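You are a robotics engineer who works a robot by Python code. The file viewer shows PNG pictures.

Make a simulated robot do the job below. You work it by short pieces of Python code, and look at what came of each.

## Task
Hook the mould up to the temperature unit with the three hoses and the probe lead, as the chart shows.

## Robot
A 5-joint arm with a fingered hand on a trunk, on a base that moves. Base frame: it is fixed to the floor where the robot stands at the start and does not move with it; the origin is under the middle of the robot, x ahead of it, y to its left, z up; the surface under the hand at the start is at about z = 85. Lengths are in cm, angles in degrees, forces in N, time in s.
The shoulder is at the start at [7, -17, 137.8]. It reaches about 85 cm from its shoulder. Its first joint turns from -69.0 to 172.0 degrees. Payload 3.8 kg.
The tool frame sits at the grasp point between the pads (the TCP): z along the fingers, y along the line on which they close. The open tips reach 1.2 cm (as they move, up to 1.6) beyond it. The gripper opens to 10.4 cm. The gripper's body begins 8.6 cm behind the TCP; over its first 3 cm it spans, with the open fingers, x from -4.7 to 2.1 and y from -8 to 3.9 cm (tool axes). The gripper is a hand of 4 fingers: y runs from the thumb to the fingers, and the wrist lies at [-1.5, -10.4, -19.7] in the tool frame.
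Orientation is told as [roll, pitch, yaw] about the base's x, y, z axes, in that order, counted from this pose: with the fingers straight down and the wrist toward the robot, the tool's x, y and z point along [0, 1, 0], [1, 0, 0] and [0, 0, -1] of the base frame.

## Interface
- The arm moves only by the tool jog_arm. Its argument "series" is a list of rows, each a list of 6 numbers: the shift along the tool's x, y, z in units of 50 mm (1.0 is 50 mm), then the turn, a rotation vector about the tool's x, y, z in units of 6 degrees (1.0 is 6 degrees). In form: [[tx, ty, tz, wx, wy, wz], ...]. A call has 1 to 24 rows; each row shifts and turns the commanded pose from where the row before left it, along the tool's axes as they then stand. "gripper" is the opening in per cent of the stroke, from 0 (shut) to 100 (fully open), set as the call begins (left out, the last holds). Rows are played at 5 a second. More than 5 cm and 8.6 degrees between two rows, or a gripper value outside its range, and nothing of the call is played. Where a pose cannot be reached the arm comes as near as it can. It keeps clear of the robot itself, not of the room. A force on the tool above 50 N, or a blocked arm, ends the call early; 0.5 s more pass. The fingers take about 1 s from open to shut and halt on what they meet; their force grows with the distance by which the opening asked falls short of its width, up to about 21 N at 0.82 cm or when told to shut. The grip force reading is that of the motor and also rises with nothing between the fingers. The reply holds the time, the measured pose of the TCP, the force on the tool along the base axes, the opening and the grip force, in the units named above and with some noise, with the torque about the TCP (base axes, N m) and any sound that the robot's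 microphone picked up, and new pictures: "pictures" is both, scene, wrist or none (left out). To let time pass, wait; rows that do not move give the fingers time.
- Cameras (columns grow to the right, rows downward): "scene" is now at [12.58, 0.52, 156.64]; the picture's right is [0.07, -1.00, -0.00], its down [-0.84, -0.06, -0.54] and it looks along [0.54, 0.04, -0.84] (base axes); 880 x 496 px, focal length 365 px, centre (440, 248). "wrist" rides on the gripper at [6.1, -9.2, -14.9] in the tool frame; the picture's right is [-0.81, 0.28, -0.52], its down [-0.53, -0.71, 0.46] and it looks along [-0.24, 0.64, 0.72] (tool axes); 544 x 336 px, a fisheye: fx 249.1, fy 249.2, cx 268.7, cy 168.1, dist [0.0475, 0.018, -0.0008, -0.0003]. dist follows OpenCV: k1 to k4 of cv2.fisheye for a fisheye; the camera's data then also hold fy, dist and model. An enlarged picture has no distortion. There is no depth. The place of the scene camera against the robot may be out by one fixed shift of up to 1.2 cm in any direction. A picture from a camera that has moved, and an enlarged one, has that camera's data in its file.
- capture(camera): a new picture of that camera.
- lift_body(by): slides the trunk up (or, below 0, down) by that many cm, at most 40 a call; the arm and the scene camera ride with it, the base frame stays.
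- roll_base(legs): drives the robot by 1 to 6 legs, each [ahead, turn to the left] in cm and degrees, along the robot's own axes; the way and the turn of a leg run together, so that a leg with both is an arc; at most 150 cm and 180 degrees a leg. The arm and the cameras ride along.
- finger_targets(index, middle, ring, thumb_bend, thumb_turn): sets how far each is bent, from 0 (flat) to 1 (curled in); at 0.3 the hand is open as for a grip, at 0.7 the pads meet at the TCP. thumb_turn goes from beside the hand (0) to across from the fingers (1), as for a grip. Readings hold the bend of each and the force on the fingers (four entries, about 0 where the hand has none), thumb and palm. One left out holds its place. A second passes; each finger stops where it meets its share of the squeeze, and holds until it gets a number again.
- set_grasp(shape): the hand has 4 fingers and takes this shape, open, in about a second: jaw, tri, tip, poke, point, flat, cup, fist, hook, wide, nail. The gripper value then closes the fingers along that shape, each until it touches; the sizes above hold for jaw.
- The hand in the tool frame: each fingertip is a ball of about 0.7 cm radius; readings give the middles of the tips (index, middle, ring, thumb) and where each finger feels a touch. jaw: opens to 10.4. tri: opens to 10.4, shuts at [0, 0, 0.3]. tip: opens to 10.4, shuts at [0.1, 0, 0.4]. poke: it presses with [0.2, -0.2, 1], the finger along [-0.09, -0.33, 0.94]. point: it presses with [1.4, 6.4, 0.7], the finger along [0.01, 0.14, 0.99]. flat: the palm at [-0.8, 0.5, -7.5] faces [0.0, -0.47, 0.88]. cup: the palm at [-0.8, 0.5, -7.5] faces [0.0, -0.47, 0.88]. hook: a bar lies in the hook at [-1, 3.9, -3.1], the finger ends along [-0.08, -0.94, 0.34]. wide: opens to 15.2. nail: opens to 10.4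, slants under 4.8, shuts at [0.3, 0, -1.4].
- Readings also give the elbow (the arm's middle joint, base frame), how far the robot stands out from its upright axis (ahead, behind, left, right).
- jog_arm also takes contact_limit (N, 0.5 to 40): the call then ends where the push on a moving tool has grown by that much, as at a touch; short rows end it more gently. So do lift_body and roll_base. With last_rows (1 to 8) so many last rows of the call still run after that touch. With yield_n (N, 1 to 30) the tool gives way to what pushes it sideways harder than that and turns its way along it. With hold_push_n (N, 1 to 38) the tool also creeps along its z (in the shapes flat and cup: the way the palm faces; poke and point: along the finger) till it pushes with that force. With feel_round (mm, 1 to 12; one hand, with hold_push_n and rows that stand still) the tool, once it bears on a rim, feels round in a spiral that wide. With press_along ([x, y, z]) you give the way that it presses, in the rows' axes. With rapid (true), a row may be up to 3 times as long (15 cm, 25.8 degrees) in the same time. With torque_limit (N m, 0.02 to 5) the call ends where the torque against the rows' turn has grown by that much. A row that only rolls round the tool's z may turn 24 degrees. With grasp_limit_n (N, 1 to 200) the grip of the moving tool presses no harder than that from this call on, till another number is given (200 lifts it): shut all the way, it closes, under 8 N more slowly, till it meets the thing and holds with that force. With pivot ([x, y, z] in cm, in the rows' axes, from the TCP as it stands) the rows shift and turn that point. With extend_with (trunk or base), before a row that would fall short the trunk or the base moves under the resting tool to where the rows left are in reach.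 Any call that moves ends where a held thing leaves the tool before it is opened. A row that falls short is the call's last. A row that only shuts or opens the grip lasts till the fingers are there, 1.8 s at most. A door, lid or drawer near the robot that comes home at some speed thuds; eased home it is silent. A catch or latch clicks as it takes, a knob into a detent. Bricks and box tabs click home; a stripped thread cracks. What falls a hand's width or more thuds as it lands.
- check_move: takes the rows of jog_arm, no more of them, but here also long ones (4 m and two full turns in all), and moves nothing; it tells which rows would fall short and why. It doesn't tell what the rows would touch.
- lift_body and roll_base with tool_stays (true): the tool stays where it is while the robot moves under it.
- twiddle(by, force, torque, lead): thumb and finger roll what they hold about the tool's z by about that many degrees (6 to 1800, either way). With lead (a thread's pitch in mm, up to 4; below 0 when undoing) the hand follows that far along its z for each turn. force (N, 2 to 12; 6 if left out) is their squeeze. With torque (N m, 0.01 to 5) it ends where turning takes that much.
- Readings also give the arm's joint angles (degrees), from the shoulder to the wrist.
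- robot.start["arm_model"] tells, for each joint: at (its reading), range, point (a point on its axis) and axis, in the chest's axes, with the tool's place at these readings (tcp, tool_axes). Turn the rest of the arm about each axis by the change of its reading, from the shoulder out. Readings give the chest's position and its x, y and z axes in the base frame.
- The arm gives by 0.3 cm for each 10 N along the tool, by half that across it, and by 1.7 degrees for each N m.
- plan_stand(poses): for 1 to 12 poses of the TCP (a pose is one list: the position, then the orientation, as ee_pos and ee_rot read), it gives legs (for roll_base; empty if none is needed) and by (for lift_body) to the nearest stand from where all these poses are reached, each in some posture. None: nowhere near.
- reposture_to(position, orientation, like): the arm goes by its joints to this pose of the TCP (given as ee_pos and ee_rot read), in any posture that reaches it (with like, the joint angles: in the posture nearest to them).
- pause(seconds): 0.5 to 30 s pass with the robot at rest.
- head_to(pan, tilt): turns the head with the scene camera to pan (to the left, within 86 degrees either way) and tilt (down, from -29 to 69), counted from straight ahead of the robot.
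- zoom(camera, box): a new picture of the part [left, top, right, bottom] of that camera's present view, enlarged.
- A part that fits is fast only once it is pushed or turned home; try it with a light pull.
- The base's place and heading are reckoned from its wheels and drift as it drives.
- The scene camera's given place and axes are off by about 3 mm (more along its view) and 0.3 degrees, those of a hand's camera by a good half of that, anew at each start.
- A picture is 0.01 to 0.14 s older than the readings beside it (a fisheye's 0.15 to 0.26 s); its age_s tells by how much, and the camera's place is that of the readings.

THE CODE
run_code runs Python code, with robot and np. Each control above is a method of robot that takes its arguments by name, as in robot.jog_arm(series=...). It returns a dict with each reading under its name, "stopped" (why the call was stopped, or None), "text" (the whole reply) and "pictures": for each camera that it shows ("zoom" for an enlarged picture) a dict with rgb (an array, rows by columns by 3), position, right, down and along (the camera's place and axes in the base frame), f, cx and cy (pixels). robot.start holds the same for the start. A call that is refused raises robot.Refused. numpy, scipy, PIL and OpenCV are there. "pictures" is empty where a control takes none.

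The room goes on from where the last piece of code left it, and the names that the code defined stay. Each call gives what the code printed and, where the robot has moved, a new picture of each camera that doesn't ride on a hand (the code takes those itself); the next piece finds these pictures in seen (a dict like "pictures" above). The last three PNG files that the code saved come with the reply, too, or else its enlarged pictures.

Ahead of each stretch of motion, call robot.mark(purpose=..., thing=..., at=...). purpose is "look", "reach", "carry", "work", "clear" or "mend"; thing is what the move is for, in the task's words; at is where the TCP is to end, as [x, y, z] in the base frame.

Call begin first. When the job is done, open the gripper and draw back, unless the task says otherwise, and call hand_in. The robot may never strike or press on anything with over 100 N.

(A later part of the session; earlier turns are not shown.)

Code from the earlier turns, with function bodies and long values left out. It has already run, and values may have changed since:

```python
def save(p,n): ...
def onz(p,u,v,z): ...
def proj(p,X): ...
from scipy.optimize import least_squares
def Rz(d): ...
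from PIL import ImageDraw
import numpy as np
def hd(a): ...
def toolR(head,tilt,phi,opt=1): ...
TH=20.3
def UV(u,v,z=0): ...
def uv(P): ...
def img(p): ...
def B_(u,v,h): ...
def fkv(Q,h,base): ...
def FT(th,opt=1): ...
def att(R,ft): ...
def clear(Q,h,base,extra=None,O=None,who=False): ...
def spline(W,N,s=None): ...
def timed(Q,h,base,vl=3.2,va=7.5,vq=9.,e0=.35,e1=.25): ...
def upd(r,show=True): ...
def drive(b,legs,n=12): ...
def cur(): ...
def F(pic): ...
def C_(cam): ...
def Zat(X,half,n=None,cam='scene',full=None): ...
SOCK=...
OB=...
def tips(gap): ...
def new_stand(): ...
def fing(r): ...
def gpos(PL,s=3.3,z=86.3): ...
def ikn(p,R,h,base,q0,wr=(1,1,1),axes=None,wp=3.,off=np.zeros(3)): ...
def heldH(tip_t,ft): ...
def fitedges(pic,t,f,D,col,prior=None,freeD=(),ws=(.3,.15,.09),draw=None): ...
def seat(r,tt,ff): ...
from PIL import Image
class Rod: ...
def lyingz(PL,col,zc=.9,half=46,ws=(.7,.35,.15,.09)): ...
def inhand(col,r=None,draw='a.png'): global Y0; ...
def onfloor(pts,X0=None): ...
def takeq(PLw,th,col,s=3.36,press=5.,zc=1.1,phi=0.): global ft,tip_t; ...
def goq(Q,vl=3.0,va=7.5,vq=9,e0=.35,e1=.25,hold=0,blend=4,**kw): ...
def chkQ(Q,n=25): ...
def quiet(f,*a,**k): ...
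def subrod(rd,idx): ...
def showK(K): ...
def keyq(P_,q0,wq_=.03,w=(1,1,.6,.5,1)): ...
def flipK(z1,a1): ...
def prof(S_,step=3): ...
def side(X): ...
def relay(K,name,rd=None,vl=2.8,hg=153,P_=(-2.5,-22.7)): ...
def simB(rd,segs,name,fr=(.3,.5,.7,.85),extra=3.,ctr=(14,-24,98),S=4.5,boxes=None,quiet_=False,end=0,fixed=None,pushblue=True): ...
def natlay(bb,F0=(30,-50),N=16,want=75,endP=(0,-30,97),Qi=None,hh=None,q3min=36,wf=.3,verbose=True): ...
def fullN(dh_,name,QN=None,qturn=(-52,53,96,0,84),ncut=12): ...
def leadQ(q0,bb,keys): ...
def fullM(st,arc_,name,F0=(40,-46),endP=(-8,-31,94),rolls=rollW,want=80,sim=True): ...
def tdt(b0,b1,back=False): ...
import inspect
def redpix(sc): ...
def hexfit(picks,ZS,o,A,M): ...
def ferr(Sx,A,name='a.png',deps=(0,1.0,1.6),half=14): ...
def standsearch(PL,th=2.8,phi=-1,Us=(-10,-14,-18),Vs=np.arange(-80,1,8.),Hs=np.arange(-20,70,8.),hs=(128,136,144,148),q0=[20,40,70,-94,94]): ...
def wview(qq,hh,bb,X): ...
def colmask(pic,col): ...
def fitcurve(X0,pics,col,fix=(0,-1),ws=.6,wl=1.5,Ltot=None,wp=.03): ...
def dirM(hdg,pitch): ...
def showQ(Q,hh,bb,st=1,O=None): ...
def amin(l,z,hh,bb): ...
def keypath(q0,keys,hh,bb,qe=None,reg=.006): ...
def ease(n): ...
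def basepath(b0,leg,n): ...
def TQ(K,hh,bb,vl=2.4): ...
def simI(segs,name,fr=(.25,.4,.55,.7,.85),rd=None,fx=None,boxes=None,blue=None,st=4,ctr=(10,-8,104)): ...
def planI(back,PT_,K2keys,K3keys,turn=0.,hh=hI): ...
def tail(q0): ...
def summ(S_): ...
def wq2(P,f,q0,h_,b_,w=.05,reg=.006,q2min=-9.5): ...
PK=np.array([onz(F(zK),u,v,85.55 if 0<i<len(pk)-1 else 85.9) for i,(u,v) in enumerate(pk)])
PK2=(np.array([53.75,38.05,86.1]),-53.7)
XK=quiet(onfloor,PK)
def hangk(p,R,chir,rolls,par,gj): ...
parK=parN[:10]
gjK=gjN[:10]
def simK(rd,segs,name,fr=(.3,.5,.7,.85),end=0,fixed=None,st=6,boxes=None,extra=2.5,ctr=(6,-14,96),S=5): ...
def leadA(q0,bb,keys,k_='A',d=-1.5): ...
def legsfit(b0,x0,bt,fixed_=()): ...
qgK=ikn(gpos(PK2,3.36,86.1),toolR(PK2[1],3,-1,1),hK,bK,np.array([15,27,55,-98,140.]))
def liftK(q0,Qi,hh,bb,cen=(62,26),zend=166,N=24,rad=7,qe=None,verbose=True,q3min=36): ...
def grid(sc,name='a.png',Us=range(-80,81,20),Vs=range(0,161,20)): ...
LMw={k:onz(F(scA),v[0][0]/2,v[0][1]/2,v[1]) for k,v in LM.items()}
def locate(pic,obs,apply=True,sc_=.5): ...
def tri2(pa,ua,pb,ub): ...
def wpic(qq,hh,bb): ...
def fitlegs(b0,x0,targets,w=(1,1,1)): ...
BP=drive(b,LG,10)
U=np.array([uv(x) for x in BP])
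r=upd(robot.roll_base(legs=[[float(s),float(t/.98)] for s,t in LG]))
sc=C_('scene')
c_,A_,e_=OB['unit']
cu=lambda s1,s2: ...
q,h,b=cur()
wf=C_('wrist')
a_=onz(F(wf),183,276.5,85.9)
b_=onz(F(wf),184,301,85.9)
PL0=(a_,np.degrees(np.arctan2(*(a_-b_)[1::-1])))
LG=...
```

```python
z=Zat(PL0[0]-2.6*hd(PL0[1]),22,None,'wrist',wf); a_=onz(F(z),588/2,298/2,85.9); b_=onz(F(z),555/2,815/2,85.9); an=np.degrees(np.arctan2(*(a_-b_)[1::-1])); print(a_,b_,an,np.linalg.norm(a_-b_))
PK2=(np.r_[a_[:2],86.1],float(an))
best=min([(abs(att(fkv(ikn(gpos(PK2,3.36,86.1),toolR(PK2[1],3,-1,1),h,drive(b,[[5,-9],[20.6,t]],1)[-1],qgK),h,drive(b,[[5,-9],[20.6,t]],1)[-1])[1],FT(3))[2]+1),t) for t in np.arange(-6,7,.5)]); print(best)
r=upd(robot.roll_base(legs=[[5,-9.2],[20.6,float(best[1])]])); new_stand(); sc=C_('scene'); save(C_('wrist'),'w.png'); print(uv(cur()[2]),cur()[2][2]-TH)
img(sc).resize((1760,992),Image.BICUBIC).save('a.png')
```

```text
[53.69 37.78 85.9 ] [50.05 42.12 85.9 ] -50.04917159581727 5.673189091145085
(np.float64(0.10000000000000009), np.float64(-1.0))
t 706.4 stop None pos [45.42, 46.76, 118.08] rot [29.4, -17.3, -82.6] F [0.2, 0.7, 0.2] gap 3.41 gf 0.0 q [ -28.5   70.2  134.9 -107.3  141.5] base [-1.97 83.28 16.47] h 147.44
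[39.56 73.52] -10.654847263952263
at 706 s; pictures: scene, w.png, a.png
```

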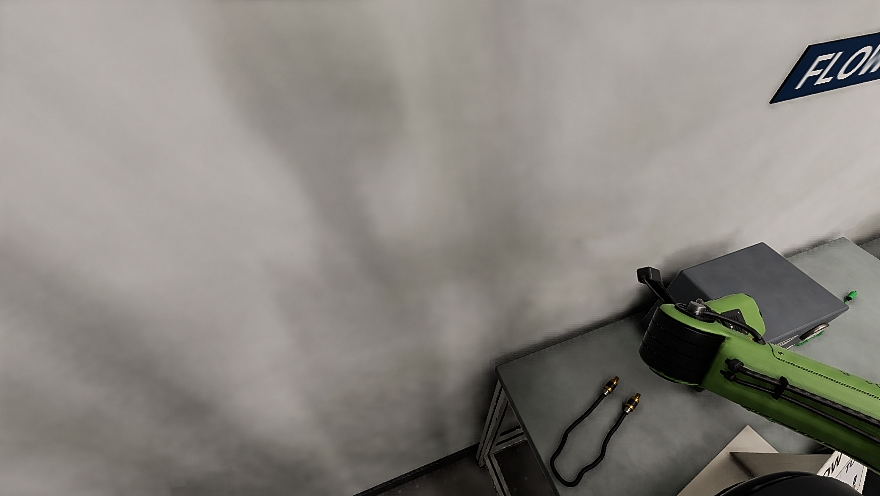

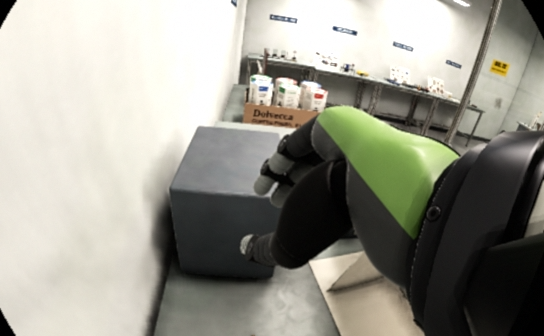

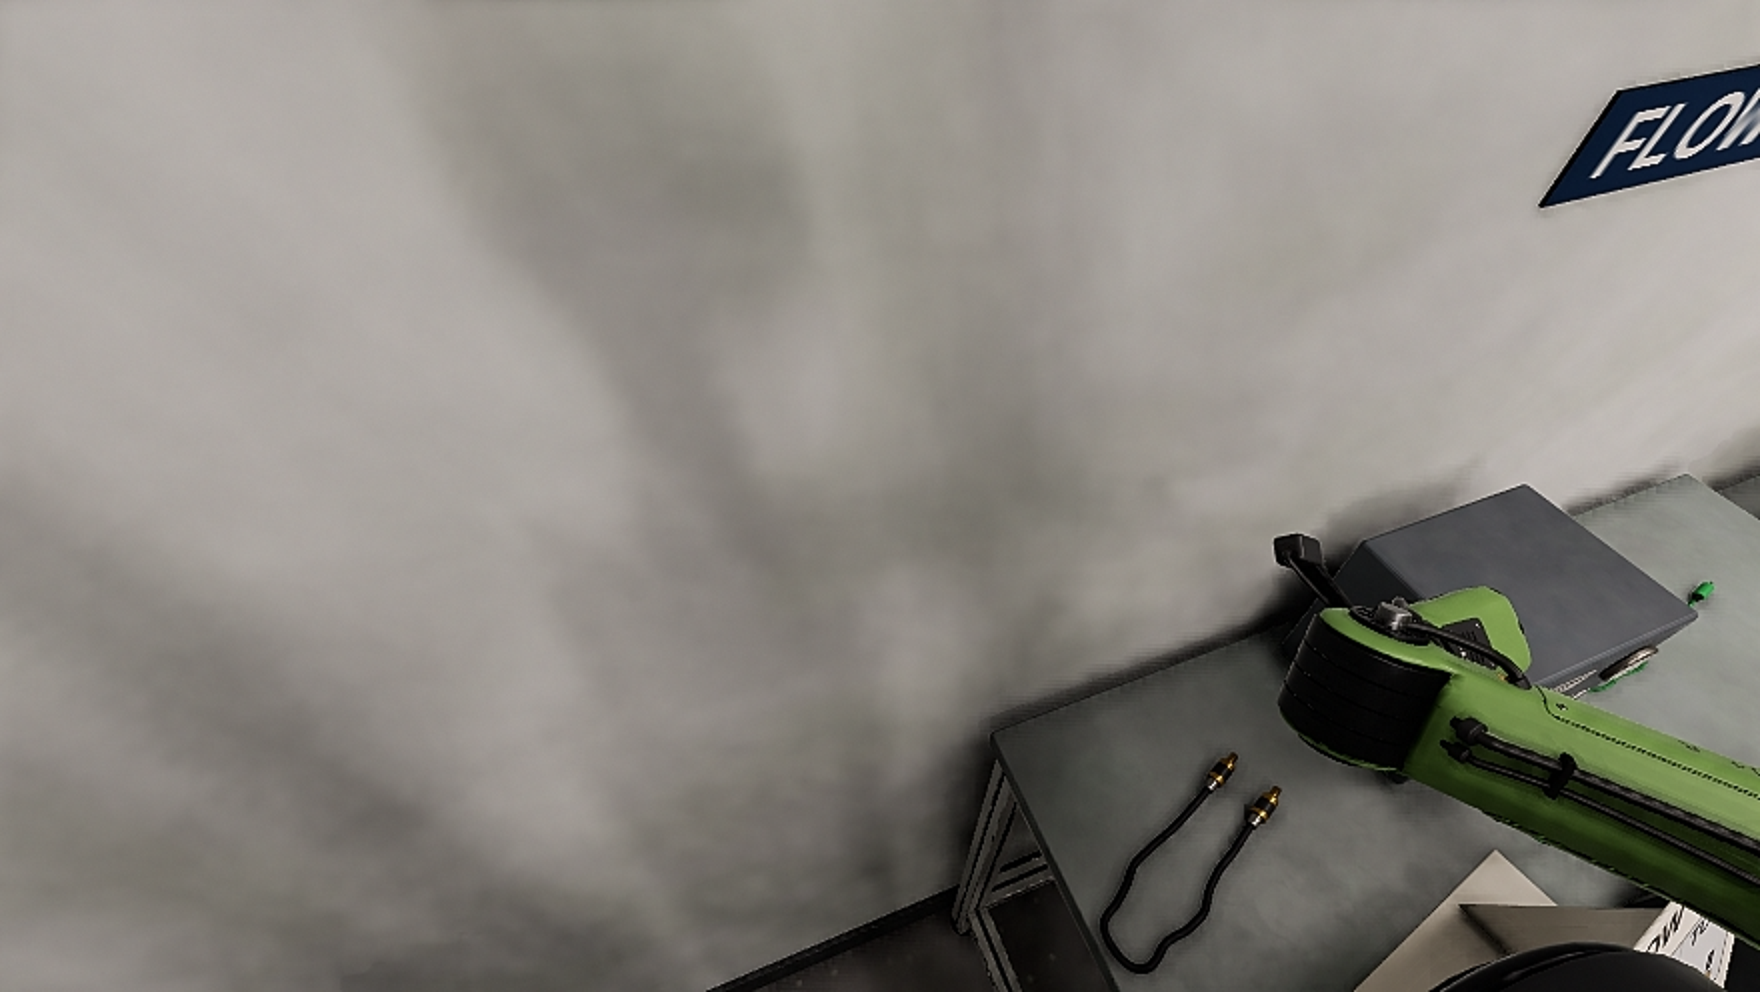

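```python
locate(sc,dict(uBL=(1364,541),uBR=(1525,485),uFR=(1698,615),tb=(993,736),k1=(1209,791),k2=(1252,827)))
q,h,b=cur(); print(uv(b),b[2]-TH)
z=Zat(PK2[0]-2.9*hd(PK2[1]),16,None,'scene',sc); im=img(z); d=ImageDraw.Draw(im)
for s in (0,1.6,4.6,5.8):
    u,v=proj(F(z),np.r_[PK2[0][:2],85.92]-s*hd(PK2[1]))[0]; d.ellipse([u-3,v-3,u+3,v+3],fill='cyan')
im.resize((1760,992),Image.BICUBIC).save('a.png')
```

```text
drift [13.56 -0.6  -6.83] -> [14.05  0.06 -6.93] res px 3.0
[40.25 73.97] -10.757282205517729
at 706 s; pictures: a.png
```

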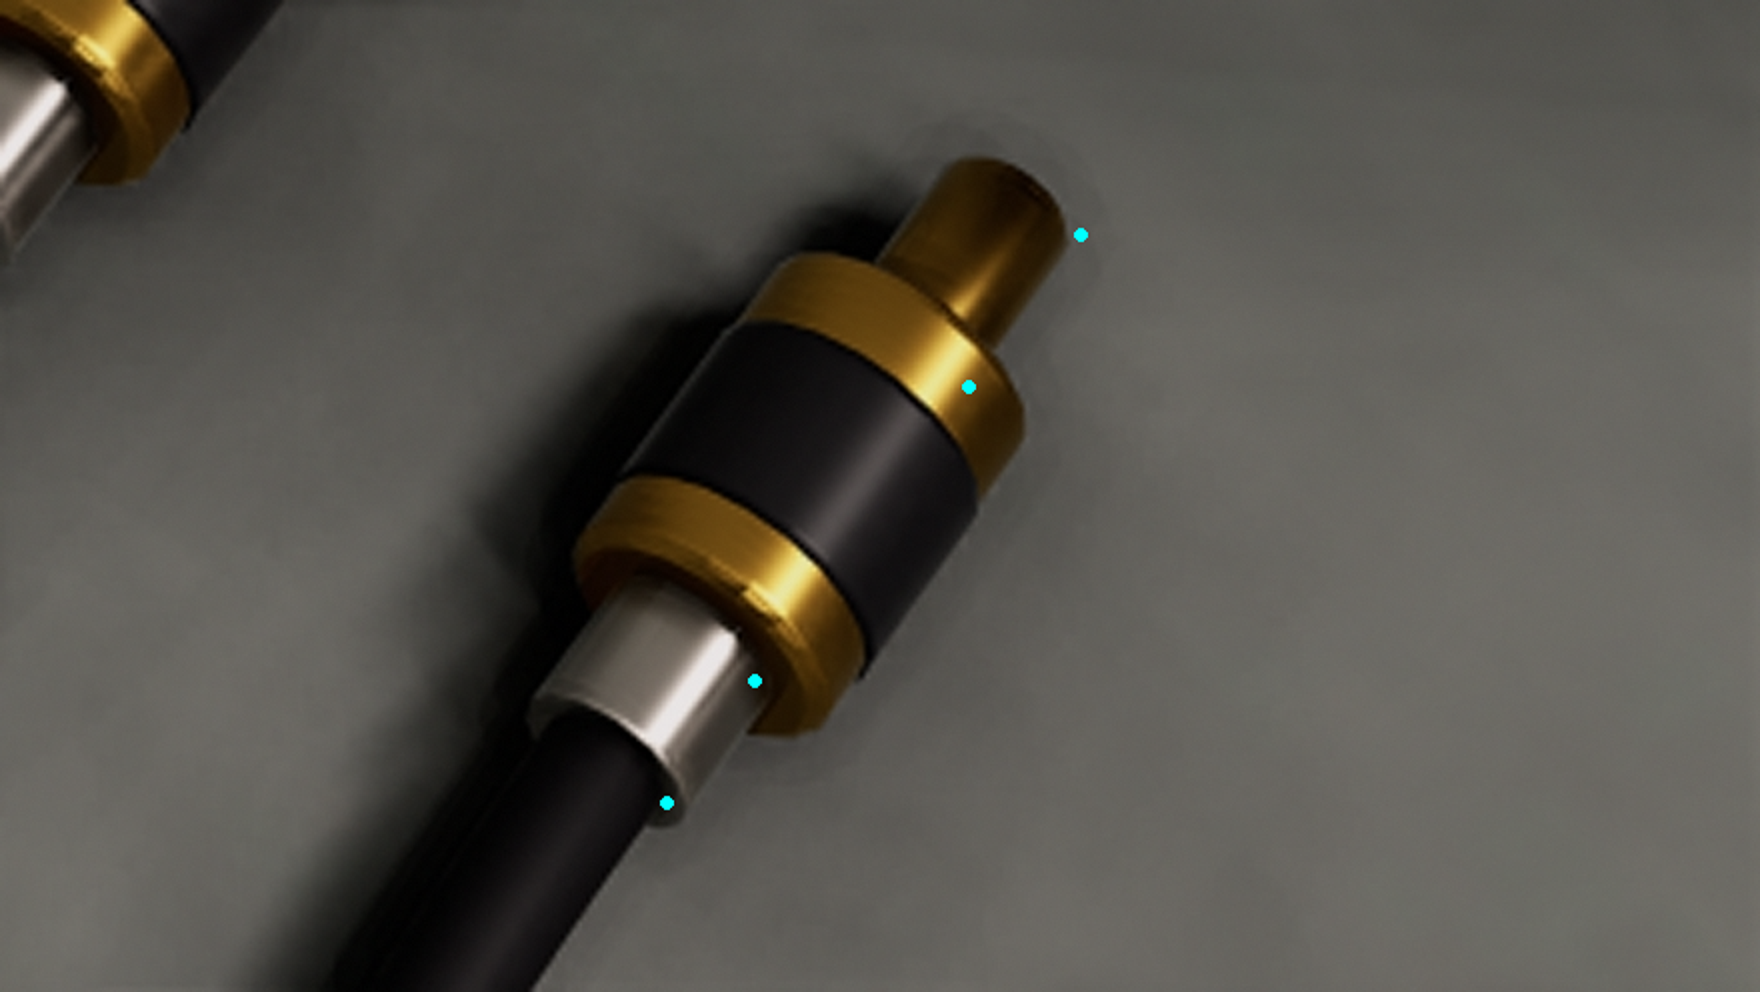

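```python
a_=onz(F(z),1012/2,193/2,85.92); b_=onz(F(z),607/2,765/2,85.92); an=float(np.degrees(np.arctan2(*(a_-b_)[1::-1]))); print(a_,an,np.linalg.norm(a_-b_))
PK2=(np.r_[a_[:2],86.1],an); pe=gpos(PK2,3.36,86.1)
qgK=ikn(pe,toolR(an,3,-1,1),h,b,qgK); qa=ikn(pe+[0,0,3.2],toolR(an,3,-1,1),h,b,qgK,wr=(.3,.3,.3)); qb=ikn(pe+[0,0,9],toolR(an,3,-1,1),h,b,qa,wr=(.08,.08,.08)); print(qgK.round(0),att(fkv(qgK,h,b)[1],FT(3)),qa.round(0),qb.round(0))
qm=wq2(UV(63,22,106),dirM(an-22.9,20),(q+qb)/2,h,b,w=.01,reg=.02); qb=wq2(pe+[0,0,9],dirM(an-22.9,6),qb,h,b,w=.05)
Qa=spline([q,qm,qb,qa],24); print([np.r_[uv(x),x[2]].round(0).tolist() for x in fkv(Qa,h,b)[0][::3]],clear(Qa,h,b,tips(3.3),who=True)); ck=chkQ([qm,qb,qa]); print(ck)
if ck=='ok':
    robot.mark(purpose='reach',thing='black hose',at=[float(x) for x in pe])
    r=goq(Qa,vl=3,vq=10,hold=2)
    PLr=lyingz((np.r_[PK2[0][:2],85.9],PK2[1]),'black',zc=85.9); print(PLr,PK2)
```

```text
[54.   38.15 85.92] -49.408381502222205 5.794839626000763
[ 11.  27.  53. -94. 138.] [-49.5  -0.2  -0.4] [   9.   28.   63. -102.  138.] [   5.   31.   78. -113.  137.]
[[66.0, 20.0, 118.0], [64.0, 20.0, 113.0], [63.0, 22.0, 108.0], [63.0, 22.0, 103.0], [63.0, 22.0, 100.0], [63.0, 21.0, 97.0], [63.0, 20.0, 94.0], [63.0, 20.0, 91.0]] {'table': (3.1, (23, 18)), 'chart': (1.7, (15, 25)), 'wall': (6.0, (23, 0))}
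ok
t 709.6 stop None pos [42.71, 45.88, 89.3] rot [3.5, -2.0, -132.2] F [0.9, 0.4, 0.1] gap 3.41 gf 0.0 q [   9.1   28.3   62.5 -101.5  137.7] base [-1.93 83.31 16.46] h 147.44
    ['mean force: [0.44, 0.2, 0.23]', "joints allow a turn about the tool's z of: [0.0, 0.0]"]
  edges {'sil': 39, 'band': 41, 'tip': 5} med res 0.005 cm sd depth 0.086
plug [53.98 38.25 85.68] -48.1 0.055 cam-fk [ 0.24  0.1  -0.16] in tool [2.96 0.24 3.65]
(array([53.74, 38.15, 85.84]), np.float64(-48.10792201682751)) (array([54.  , 38.15, 86.1 ]), -49.408381502222205)
at 710 s; pictures: scene, a.png
```

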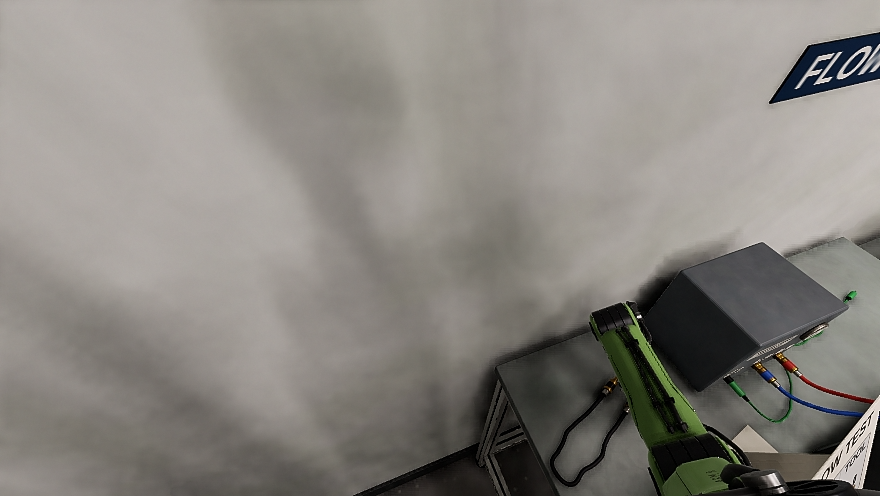

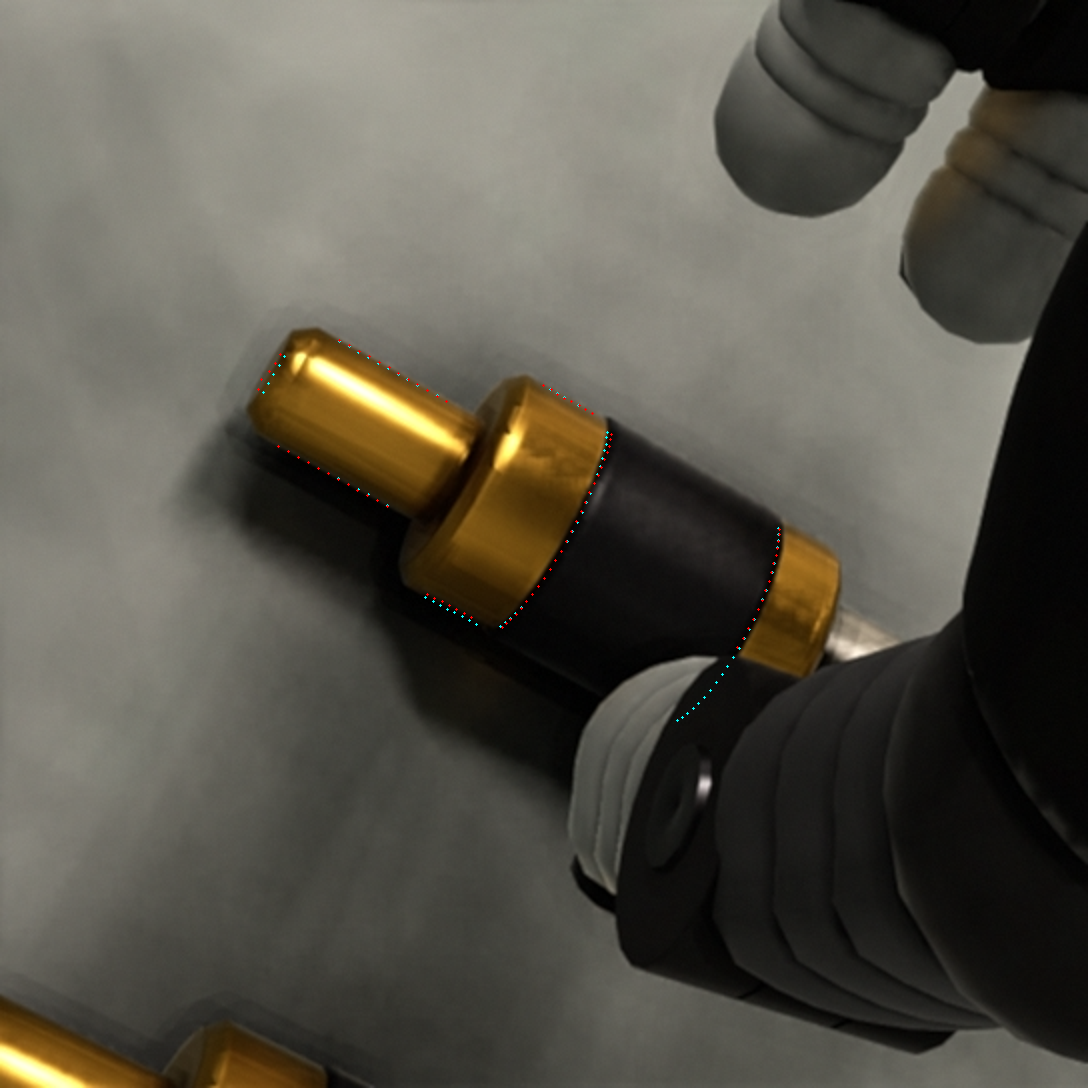

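```python
PLw=(np.r_[PLr[0][:2]+[.03,.05],85.9],-48.8)
dn=takeq(PLw,3.0,'black',s=3.36,press=3,zc=86.15,phi=-1)
```

```text
qg [ 10.  27.  55. -94. 137.] [-48.9  -0.2  -0.5] z0 3.1028685189110234
t 711.7 stop None pos [42.21, 45.66, 86.35] rot [2.7, -0.5, -131.8] F [0.1, 0.2, 0.9] gap 3.41 gf 0.1 q [ 10.3  27.1  55.  -94.2 137.3] base [-1.92 83.32 16.46] h 147.44
    ['touch: [-, [-1.29, 2.17, 1.17], -, -]', "joints allow a turn about the tool's z of: [0.0, 0.0]"]
   tips [[0.91, 2.36, 0.38], [-0.89, 2.25, 0.4], [-2.44, -0.73, -5.55], [0.01, -2.46, 0.29]] ff [0.0, 1.0, 0.0, 0.0, 0.0, 0.0] bend [0.57, 0.57, 0.95, 0.57, 1.0]
t 713.0 stop None pos [42.22, 45.65, 86.31] rot [2.7, -0.5, -131.9] F [0.0, -0.7, 2.7] gap 3.42 gf 0.0 q [ 10.5  27.1  54.7 -94.  137.3] base [-2.12 83.41 16.46] h 147.45
    ['mean force: [-0.07, 0.11, 2.58]', 'touch: [-, [-1.29, 2.18, 1.22], -, [0.38, -2.81, 1.17]]', "joints allow a turn about the tool's z of: [0.0, 0.0]"]
   tips [[0.91, 2.36, 0.38], [-0.89, 2.45, 0.4], [-2.44, -0.73, -5.55], [0.01, -2.46, 0.29]] ff [0.1, 1.8, 0.1, 0.0, 1.2, 0.0] bend [0.57, 0.57, 0.95, 0.57, 1.0]
  edges {'sil': 39, 'band': 51, 'tip': 1} med res 0.004 cm sd depth 0.058
plug in tool [ 3.25 -0.05  0.68] [ 1.9 -0.7] z 85.63137319656839 att [-48.    0.9  -0.5]
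  seat: tip z minus axis z (index, middle, thumb) [-0.22 -0.14 -0.28] distance [2.4  2.46 2.46] s [2.37 4.17 3.22]
at 713 s; pictures: scene, b.png
```

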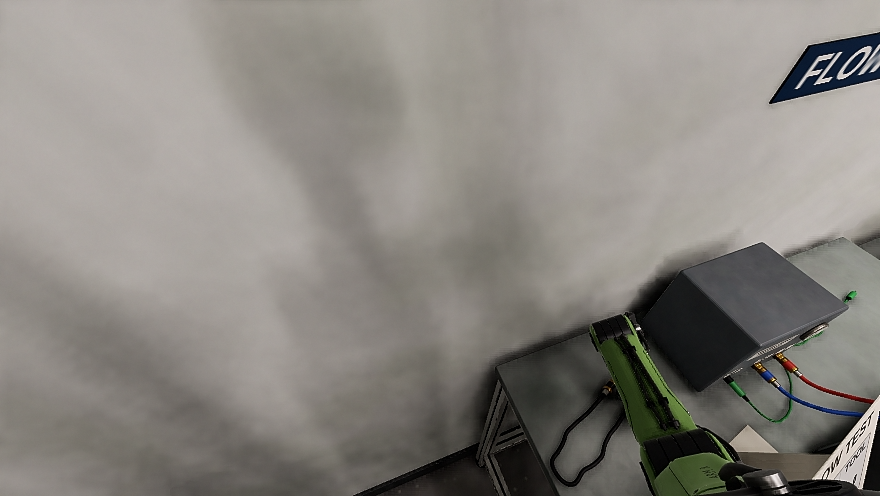

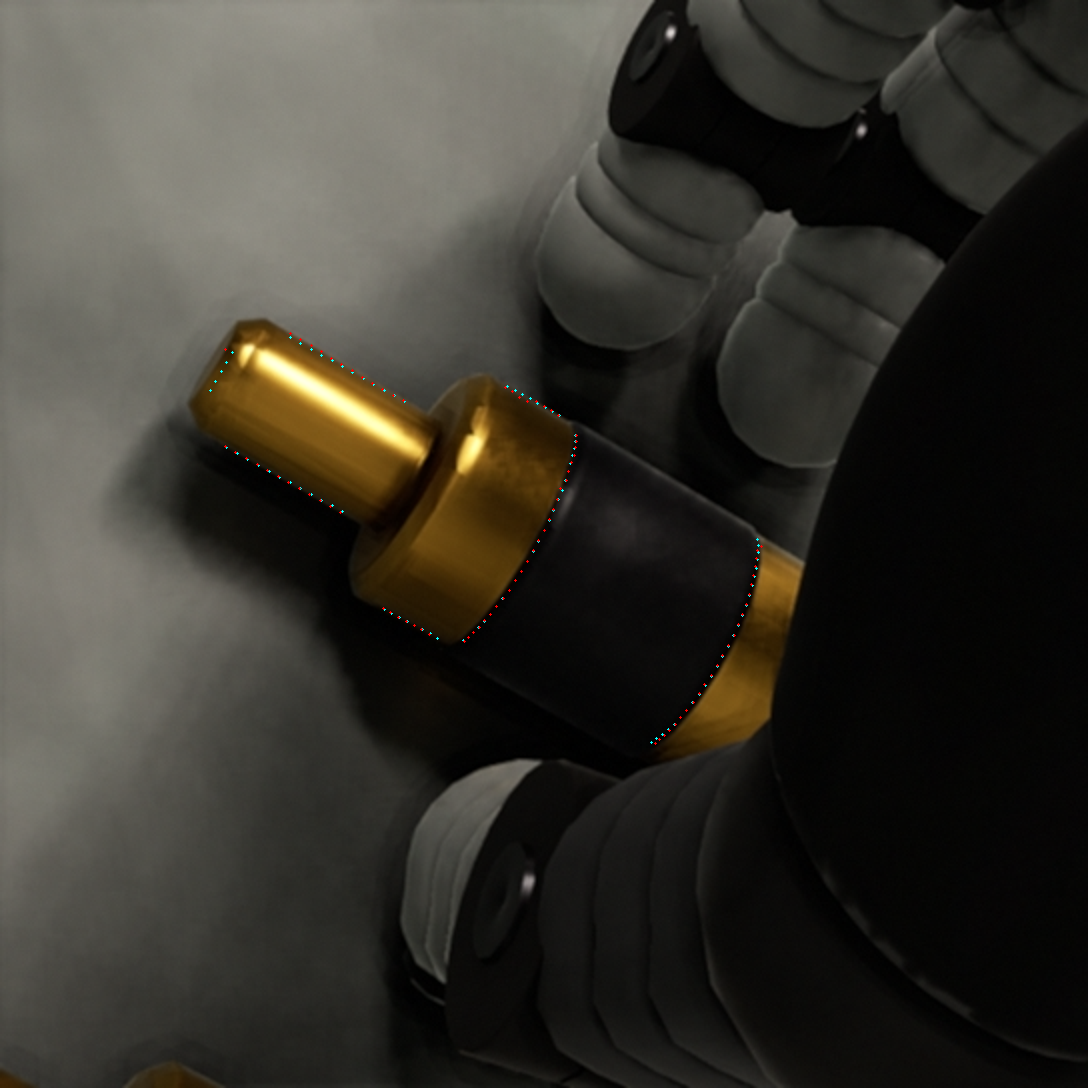

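```python
r=upd(robot.jog_arm(series=[[0]*6]*7,gripper=0,grasp_limit_n=200,hold_push_n=3,press_along=dn)); fing(r)
tip_t,ft=np.array([3.35,-.1,.45]),FT(2.7)
tt,ff=inhand('black',r); seat(r,tt,ff)
```

```text
t 714.9 stop None pos [42.2, 45.67, 86.32] rot [2.7, -0.5, -131.9] F [0.7, -1.1, -0.1] gap 1.11 gf 21.1 q [ 10.3  27.1  55.  -94.2 137.3] base [-2.09 83.38 16.46] h 147.44
    ['mean force: [0.38, 0.42, 2.81]', 'touch: [[0.82, 0.81, 0.3], [-0.96, 0.67, 0.39], -, [0.02, -1.01, 0.35]]', "joints allow a turn about the tool's z of: [0.0, 0.0]"]
   tips [[0.8, 1.16, 0.48], [-0.81, 1.18, 0.43], [-2.5, -0.72, -6.11], [0.0, -1.5, 0.32]] ff [9.8, 10.2, 0.0, 0.1, 20.1, 0.0] bend [0.66, 0.67, 0.99, 0.65, 1.0]
  edges {'sil': 39, 'band': 36, 'tip': 5} med res 0.004 cm sd depth 0.029
  in hand [ 3.38 -0.13  0.2 ] [ 0.  -0.2] was [ 3.35 -0.1   0.45] [2.7 0. ] {'rp': 0.444, 'rb': 0.875}
   pinch [ 0.08 -0.11  0.2 ]
  seat: tip z minus axis z (index, middle, thumb) [0.28 0.23 0.12] distance [1.31 1.31 1.39] s [2.58 4.19 3.37]
at 715 s; pictures: scene, a.png
```

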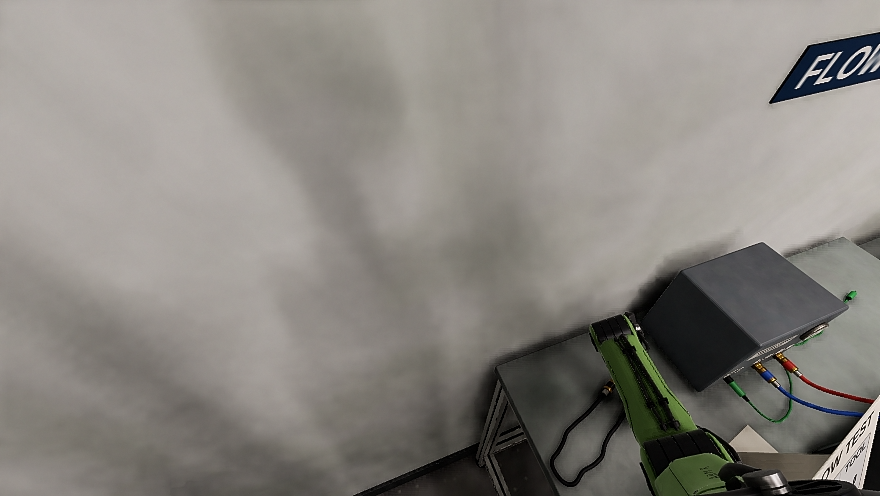

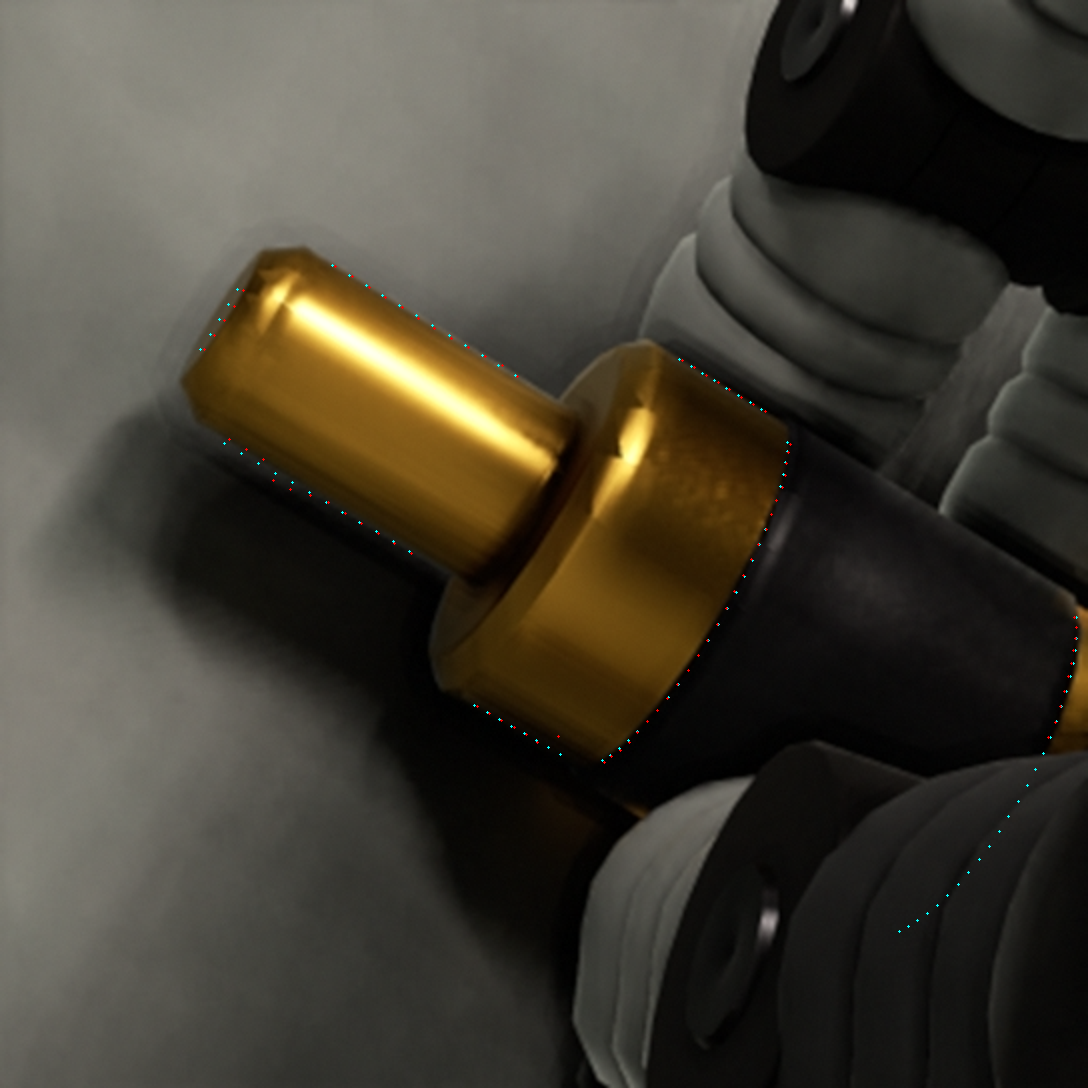

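```python
tip_t,ft=np.array([3.35,-.1,.33]),FT(1.5); tipn,ftn=tip_t.copy(),ft.copy()
q,h,b=cur()
QUpK=liftK(q,[[-10,40,90,-70,130],[-30,55,105,-10,125],[-20,70,95,35,140],[18,92,52,55,160]],h,b,cen=(62,25),rad=6,zend=165,qe=np.array([20,94,48,50,160.]))
print(clear(QUpK,h,b,heldH(tipn,ftn),who=True)); print(chkQ(QUpK[1:]))
p,R,_=fkv(q,h,b); X0=quiet(onfloor,PK[::-1]); X0[:,:2]+=(p+R@(tipn-5.8*ftn)-X0[1])[:2]; X0[:,2]=85.55; X0[[0,1,-2,-1],2]=85.95
rK0=Rod(X0,X0,parK); rK0.k=np.stack([rK0.k*np.array(gjK)[:,None],rK0.k,rK0.k])
QU=timed(QUpK,h,b,vl=2.6,va=7,vq=9)
BXK=[OB[k] for k in ('table','unit','wall','foot','strut')]; BXK[0]=(UV(49.3,-16.5,83.05),Rz(TH),np.array([32.1,59.2,2.]))
SU=simK(rK0,[(QU,h,b)],'a.png',fr=(.2,.4,.55,.7,.85),boxes=BXK,ctr=(38,40,120),S=4,st=5,extra=2)
print([np.r_[uv(x[-1]),x[-1,2]].round(0).tolist() for x in [o_[1][0] for o_ in SU[1][::4]]])
Image.open('a.png').resize((1800,600)).save('a.png')
```

```text
cost 28 my 1.0 mz 2.7
   [ 10  27  55 -94 137] [62. 20.] 86.0 [-49.   1.  -1.] 0.2 0.0
   [ -4  33  77 -86 120] [63. 19.] 89.0 [-20.   4.   2.] 0.4 -0.0
   [-18  39  91 -70 111] [63. 19.] 92.0 [ 6. 10.  2.] 0.5 -0.0
   [-29  46  96 -48 111] [65. 20.] 94.0 [25. 20.  2.] 0.6 -0.0
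   [-37  54  96 -22 118] [67. 23.] 96.0 [39. 32.  5.] 0.7 -0.1
   [-41  61  91   5 127] [68. 25.] 100.0 [48. 46. 12.] 0.8 -0.2
   [-41  67  83  33 137] [68. 27.] 107.0 [49. 61. 26.] 0.7 -0.4
   [-37  71  76  59 145] [68. 27.] 115.0 [41. 74. 49.] 0.4 -0.4
   [-28  74  71  80 152] [67. 27.] 124.0 [12. 86. 88.] -0.0 -0.2
   [-15  78  67  95 159] [67. 26.] 135.0 [-140.   83.  -76.] -0.1 0.3
   [  1  84  64 101 164] [68. 25.] 146.0 [-167.   73.  -72.] 0.4 1.2
   [ 18  90  61  93 166] [69. 22.] 158.0 [175.  58. -65.] 1.0 2.1
   [ 25  93  61  83 166] [69. 20.] 165.0 [169.  52. -71.] 0.9 2.7
{'table': (-0.0, (0, 21)), 'chart': (1.5, (2, 27)), 'strut': (4.5, (9, 0)), 'apron': (3.1, (0, 21))}
(array([  8.,  86.,  63., 100., 166.]), "would fall short: row 22 (row 22: the arm can't take that pose from this posture; short by 7.1 cm and 9.0 degrees; another posture of the arm reaches the last pose; with extend_with the robot looks for a place from which the rows are in reach)")
t1.0 [40. 36. 88.] pitch 0.4..1.0 yaw 0.3..1.0 pull 0.2
t2.0 [41. 36. 92.] pitch 0.8..1.1 yaw 0.6..1.1 pull 0.2
t3.0 [44. 39. 95.] pitch 0.5..1.1 yaw 0.5..1.0 pull 0.2
t4.0 [ 46.  43. 103.] pitch 0.2..0.6 yaw -0.3..0.7 pull 0.3
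t5.0 [ 45.  45. 115.] pitch -0.4..0.4 yaw -0.5..0.3 pull 0.4
t6.0 [ 45.  44. 128.] pitch -0.6..-0.2 yaw -0.3..0.3 pull 0.5
t7.0 [ 45.  43. 141.] pitch -0.4..0.5 yaw -0.4..2.3 pull 0.9
t8.0 [ 46.  41. 153.] pitch 0.1..1.1 yaw 0.7..2.8 pull 0.8
t9.0 [ 47.  38. 164.] pitch 0.6..1.3 yaw 1.8..3.3 pull 0.8
t10.0 [ 47.  37. 165.] pitch 0.4..1.2 yaw 2.0..3.5 pull 0.7
t11.0 [ 47.  37. 165.] pitch 0.5..1.1 yaw 2.2..3.3 pull 0.7
t11.0 [ 47.  37. 165.] pitch 0.5..1.1 yaw 2.2..3.3 pull 0.7
other plug [((55, 36, 122), 30), ((55, 35, 122), 27), ((55, 36, 122), 27), ((53, 36, 121), 76), ((52, 35, 121), -184), ((56, 36, 122), 38), ((54, 35, 122), 44), ((53, 35, 121), 1), ((54, 36, 122), 59), ((55, 36, 122), 16)]
knee [[56, 35, 143], [57, 34, 143], [57, 35, 143], [55, 35, 143], [55, 35, 143], [57, 34, 144], [56, 34, 143], [55, 34, 143], [56, 34, 143], [57, 35, 143]]
[[68.0, 19.0, 86.0], [68.0, 19.0, 86.0], [70.0, 20.0, 86.0], [71.0, 21.0, 86.0], [72.0, 22.0, 86.0], [78.0, 25.0, 86.0], [82.0, 28.0, 86.0], [82.0, 28.0, 86.0], [79.0, 28.0, 87.0], [68.0, 23.0, 96.0], [60.0, 22.0, 108.0], [80.0, 21.0, 115.0], [72.0, 18.0, 116.0], [65.0, 18.0, 116.0]]
at 715 s; pictures: scene, a.png
```

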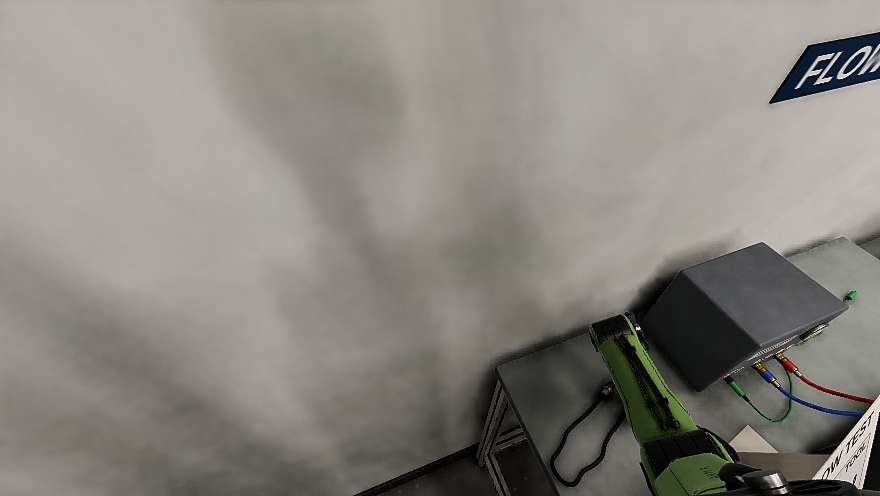

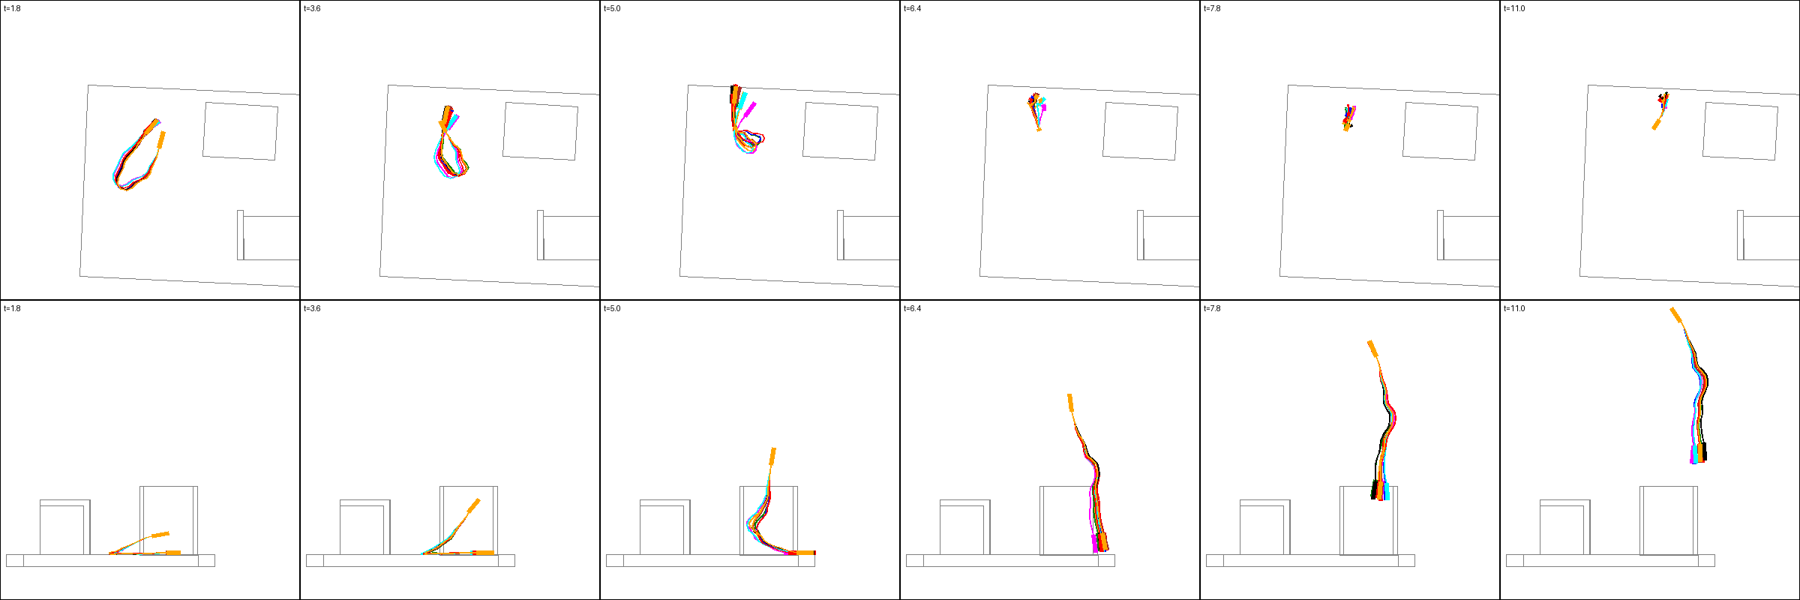

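```python
import inspect,time
q,h,b=cur(); print(q.round(1),h,b, uv(fkv(q,h,b)[0]), att(fkv(q,h,b)[1],ftn))
print('black shape uv',[uv(x).round(0).astype(int).tolist() for x in XK[::2]])
print({k:np.round(v,0) if not isinstance(v,(tuple,list)) else v for k,v in OB.items() if k in('wall','chart','unit','strut','table')})
showQ(QUpK,h,b,st=2)
```

```text
[ 10.3  27.1  55.  -94.2 137.3] 147.44 [11.97 83.46  9.53] [62.25 20.45] [-48.7   1.3  -0.6]
black shape uv [[68, 19], [66, 26], [65, 30], [64, 34], [62, 37], [60, 41], [57, 42], [55, 39], [56, 35], [57, 31], [60, 28], [61, 24], [64, 17]]
{'table': (array([52.04,  1.13, 83.1 ]), array([[ 0.94, -0.35,  0.  ],
       [ 0.35,  0.94,  0.  ],
       [ 0.  ,  0.  ,  1.  ]]), array([32., 61.,  2.])), 'unit': (array([66.3 , 16.65, 96.5 ]), array([[ 0.94, -0.34,  0.  ],
       [ 0.34,  0.94,  0.  ],
       [ 0.  ,  0.  ,  1.  ]]), array([ 9. , 12. , 11.5])), 'chart': (array([26.94, 29.  , 98.44]), array([[ 0.74, -0.51,  0.43],
       [ 0.44,  0.86,  0.26],
       [-0.5 ,  0.  ,  0.87]]), array([ 0.3, 21. , 15. ])), 'strut': (array([30.8 , 31.31, 95.1 ]), array([[ 0.86, -0.51,  0.  ],
       [ 0.51,  0.86,  0.  ],
       [ 0.  ,  0.  ,  1.  ]]), array([ 7.,  4., 10.])), 'wall': (array([ 84.41,  31.22, 100.  ]), array([[ 0.94, -0.35,  0.  ],
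       [ 0.35,  0.94,  0.  ],
       [ 0.  ,  0.  ,  1.  ]]), array([  7., 300., 100.]))}
[ 10  27  55 -94 137] [39.7 37.9 86.2] hdgM -72 pitch 1 phi -1 {'table': -0.0}
[ -4  33  77 -86 120] [40.  36.1 89. ] hdgM -43 pitch 4 phi 2 {'chart': 1.5}
[-18  39  91 -70 111] [40.8 36.3 91.6] hdgM -17 pitch 10 phi 2 {}
[-29  46  96 -48 111] [42.3 37.7 93.5] hdgM 2 pitch 20 phi 2 {}
[-37  54  96 -22 118] [44.1 39.8 96.2] hdgM 16 pitch 32 phi 5 {}
[-41  61  91   5 127] [ 45.5  41.9 100.4] hdgM 25 pitch 46 phi 12 {}
[-41  67  83  33 137] [ 45.8  43.6 106.5] hdgM 26 pitch 61 phi 26 {}
[-37  71  76  59 145] [ 45.4  44.5 114.6] hdgM 18 pitch 74 phi 49 {}
[-28  74  71  80 152] [ 45.2  44.4 124.2] hdgM -11 pitch 86 phi 88 {}
[-15  78  67  95 159] [ 45.   43.4 134.6] hdgM -163 pitch 83 phi -76 {}
[  1  84  64 101 164] [ 45.2  41.8 145.7] hdgM -190 pitch 73 phi -72 {}
[ 18  90  61  93 166] [ 46.2  39.5 158. ] hdgM 152 pitch 58 phi -65 {}
at 715 s; pictures: none, as the robot has not moved
```

```python
pic=robot.capture(camera='scene')['pictures']['scene']; Image.fromarray(pic['rgb']).resize((1760,992),Image.LANCZOS).save('s.png')
pw=robot.capture(camera='wrist')['pictures']['wrist']; Image.fromarray(pw['rgb']).resize((1088,672),Image.LANCZOS).save('w.png')
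```

```text
at 715 s; pictures: s.png, w.png
```

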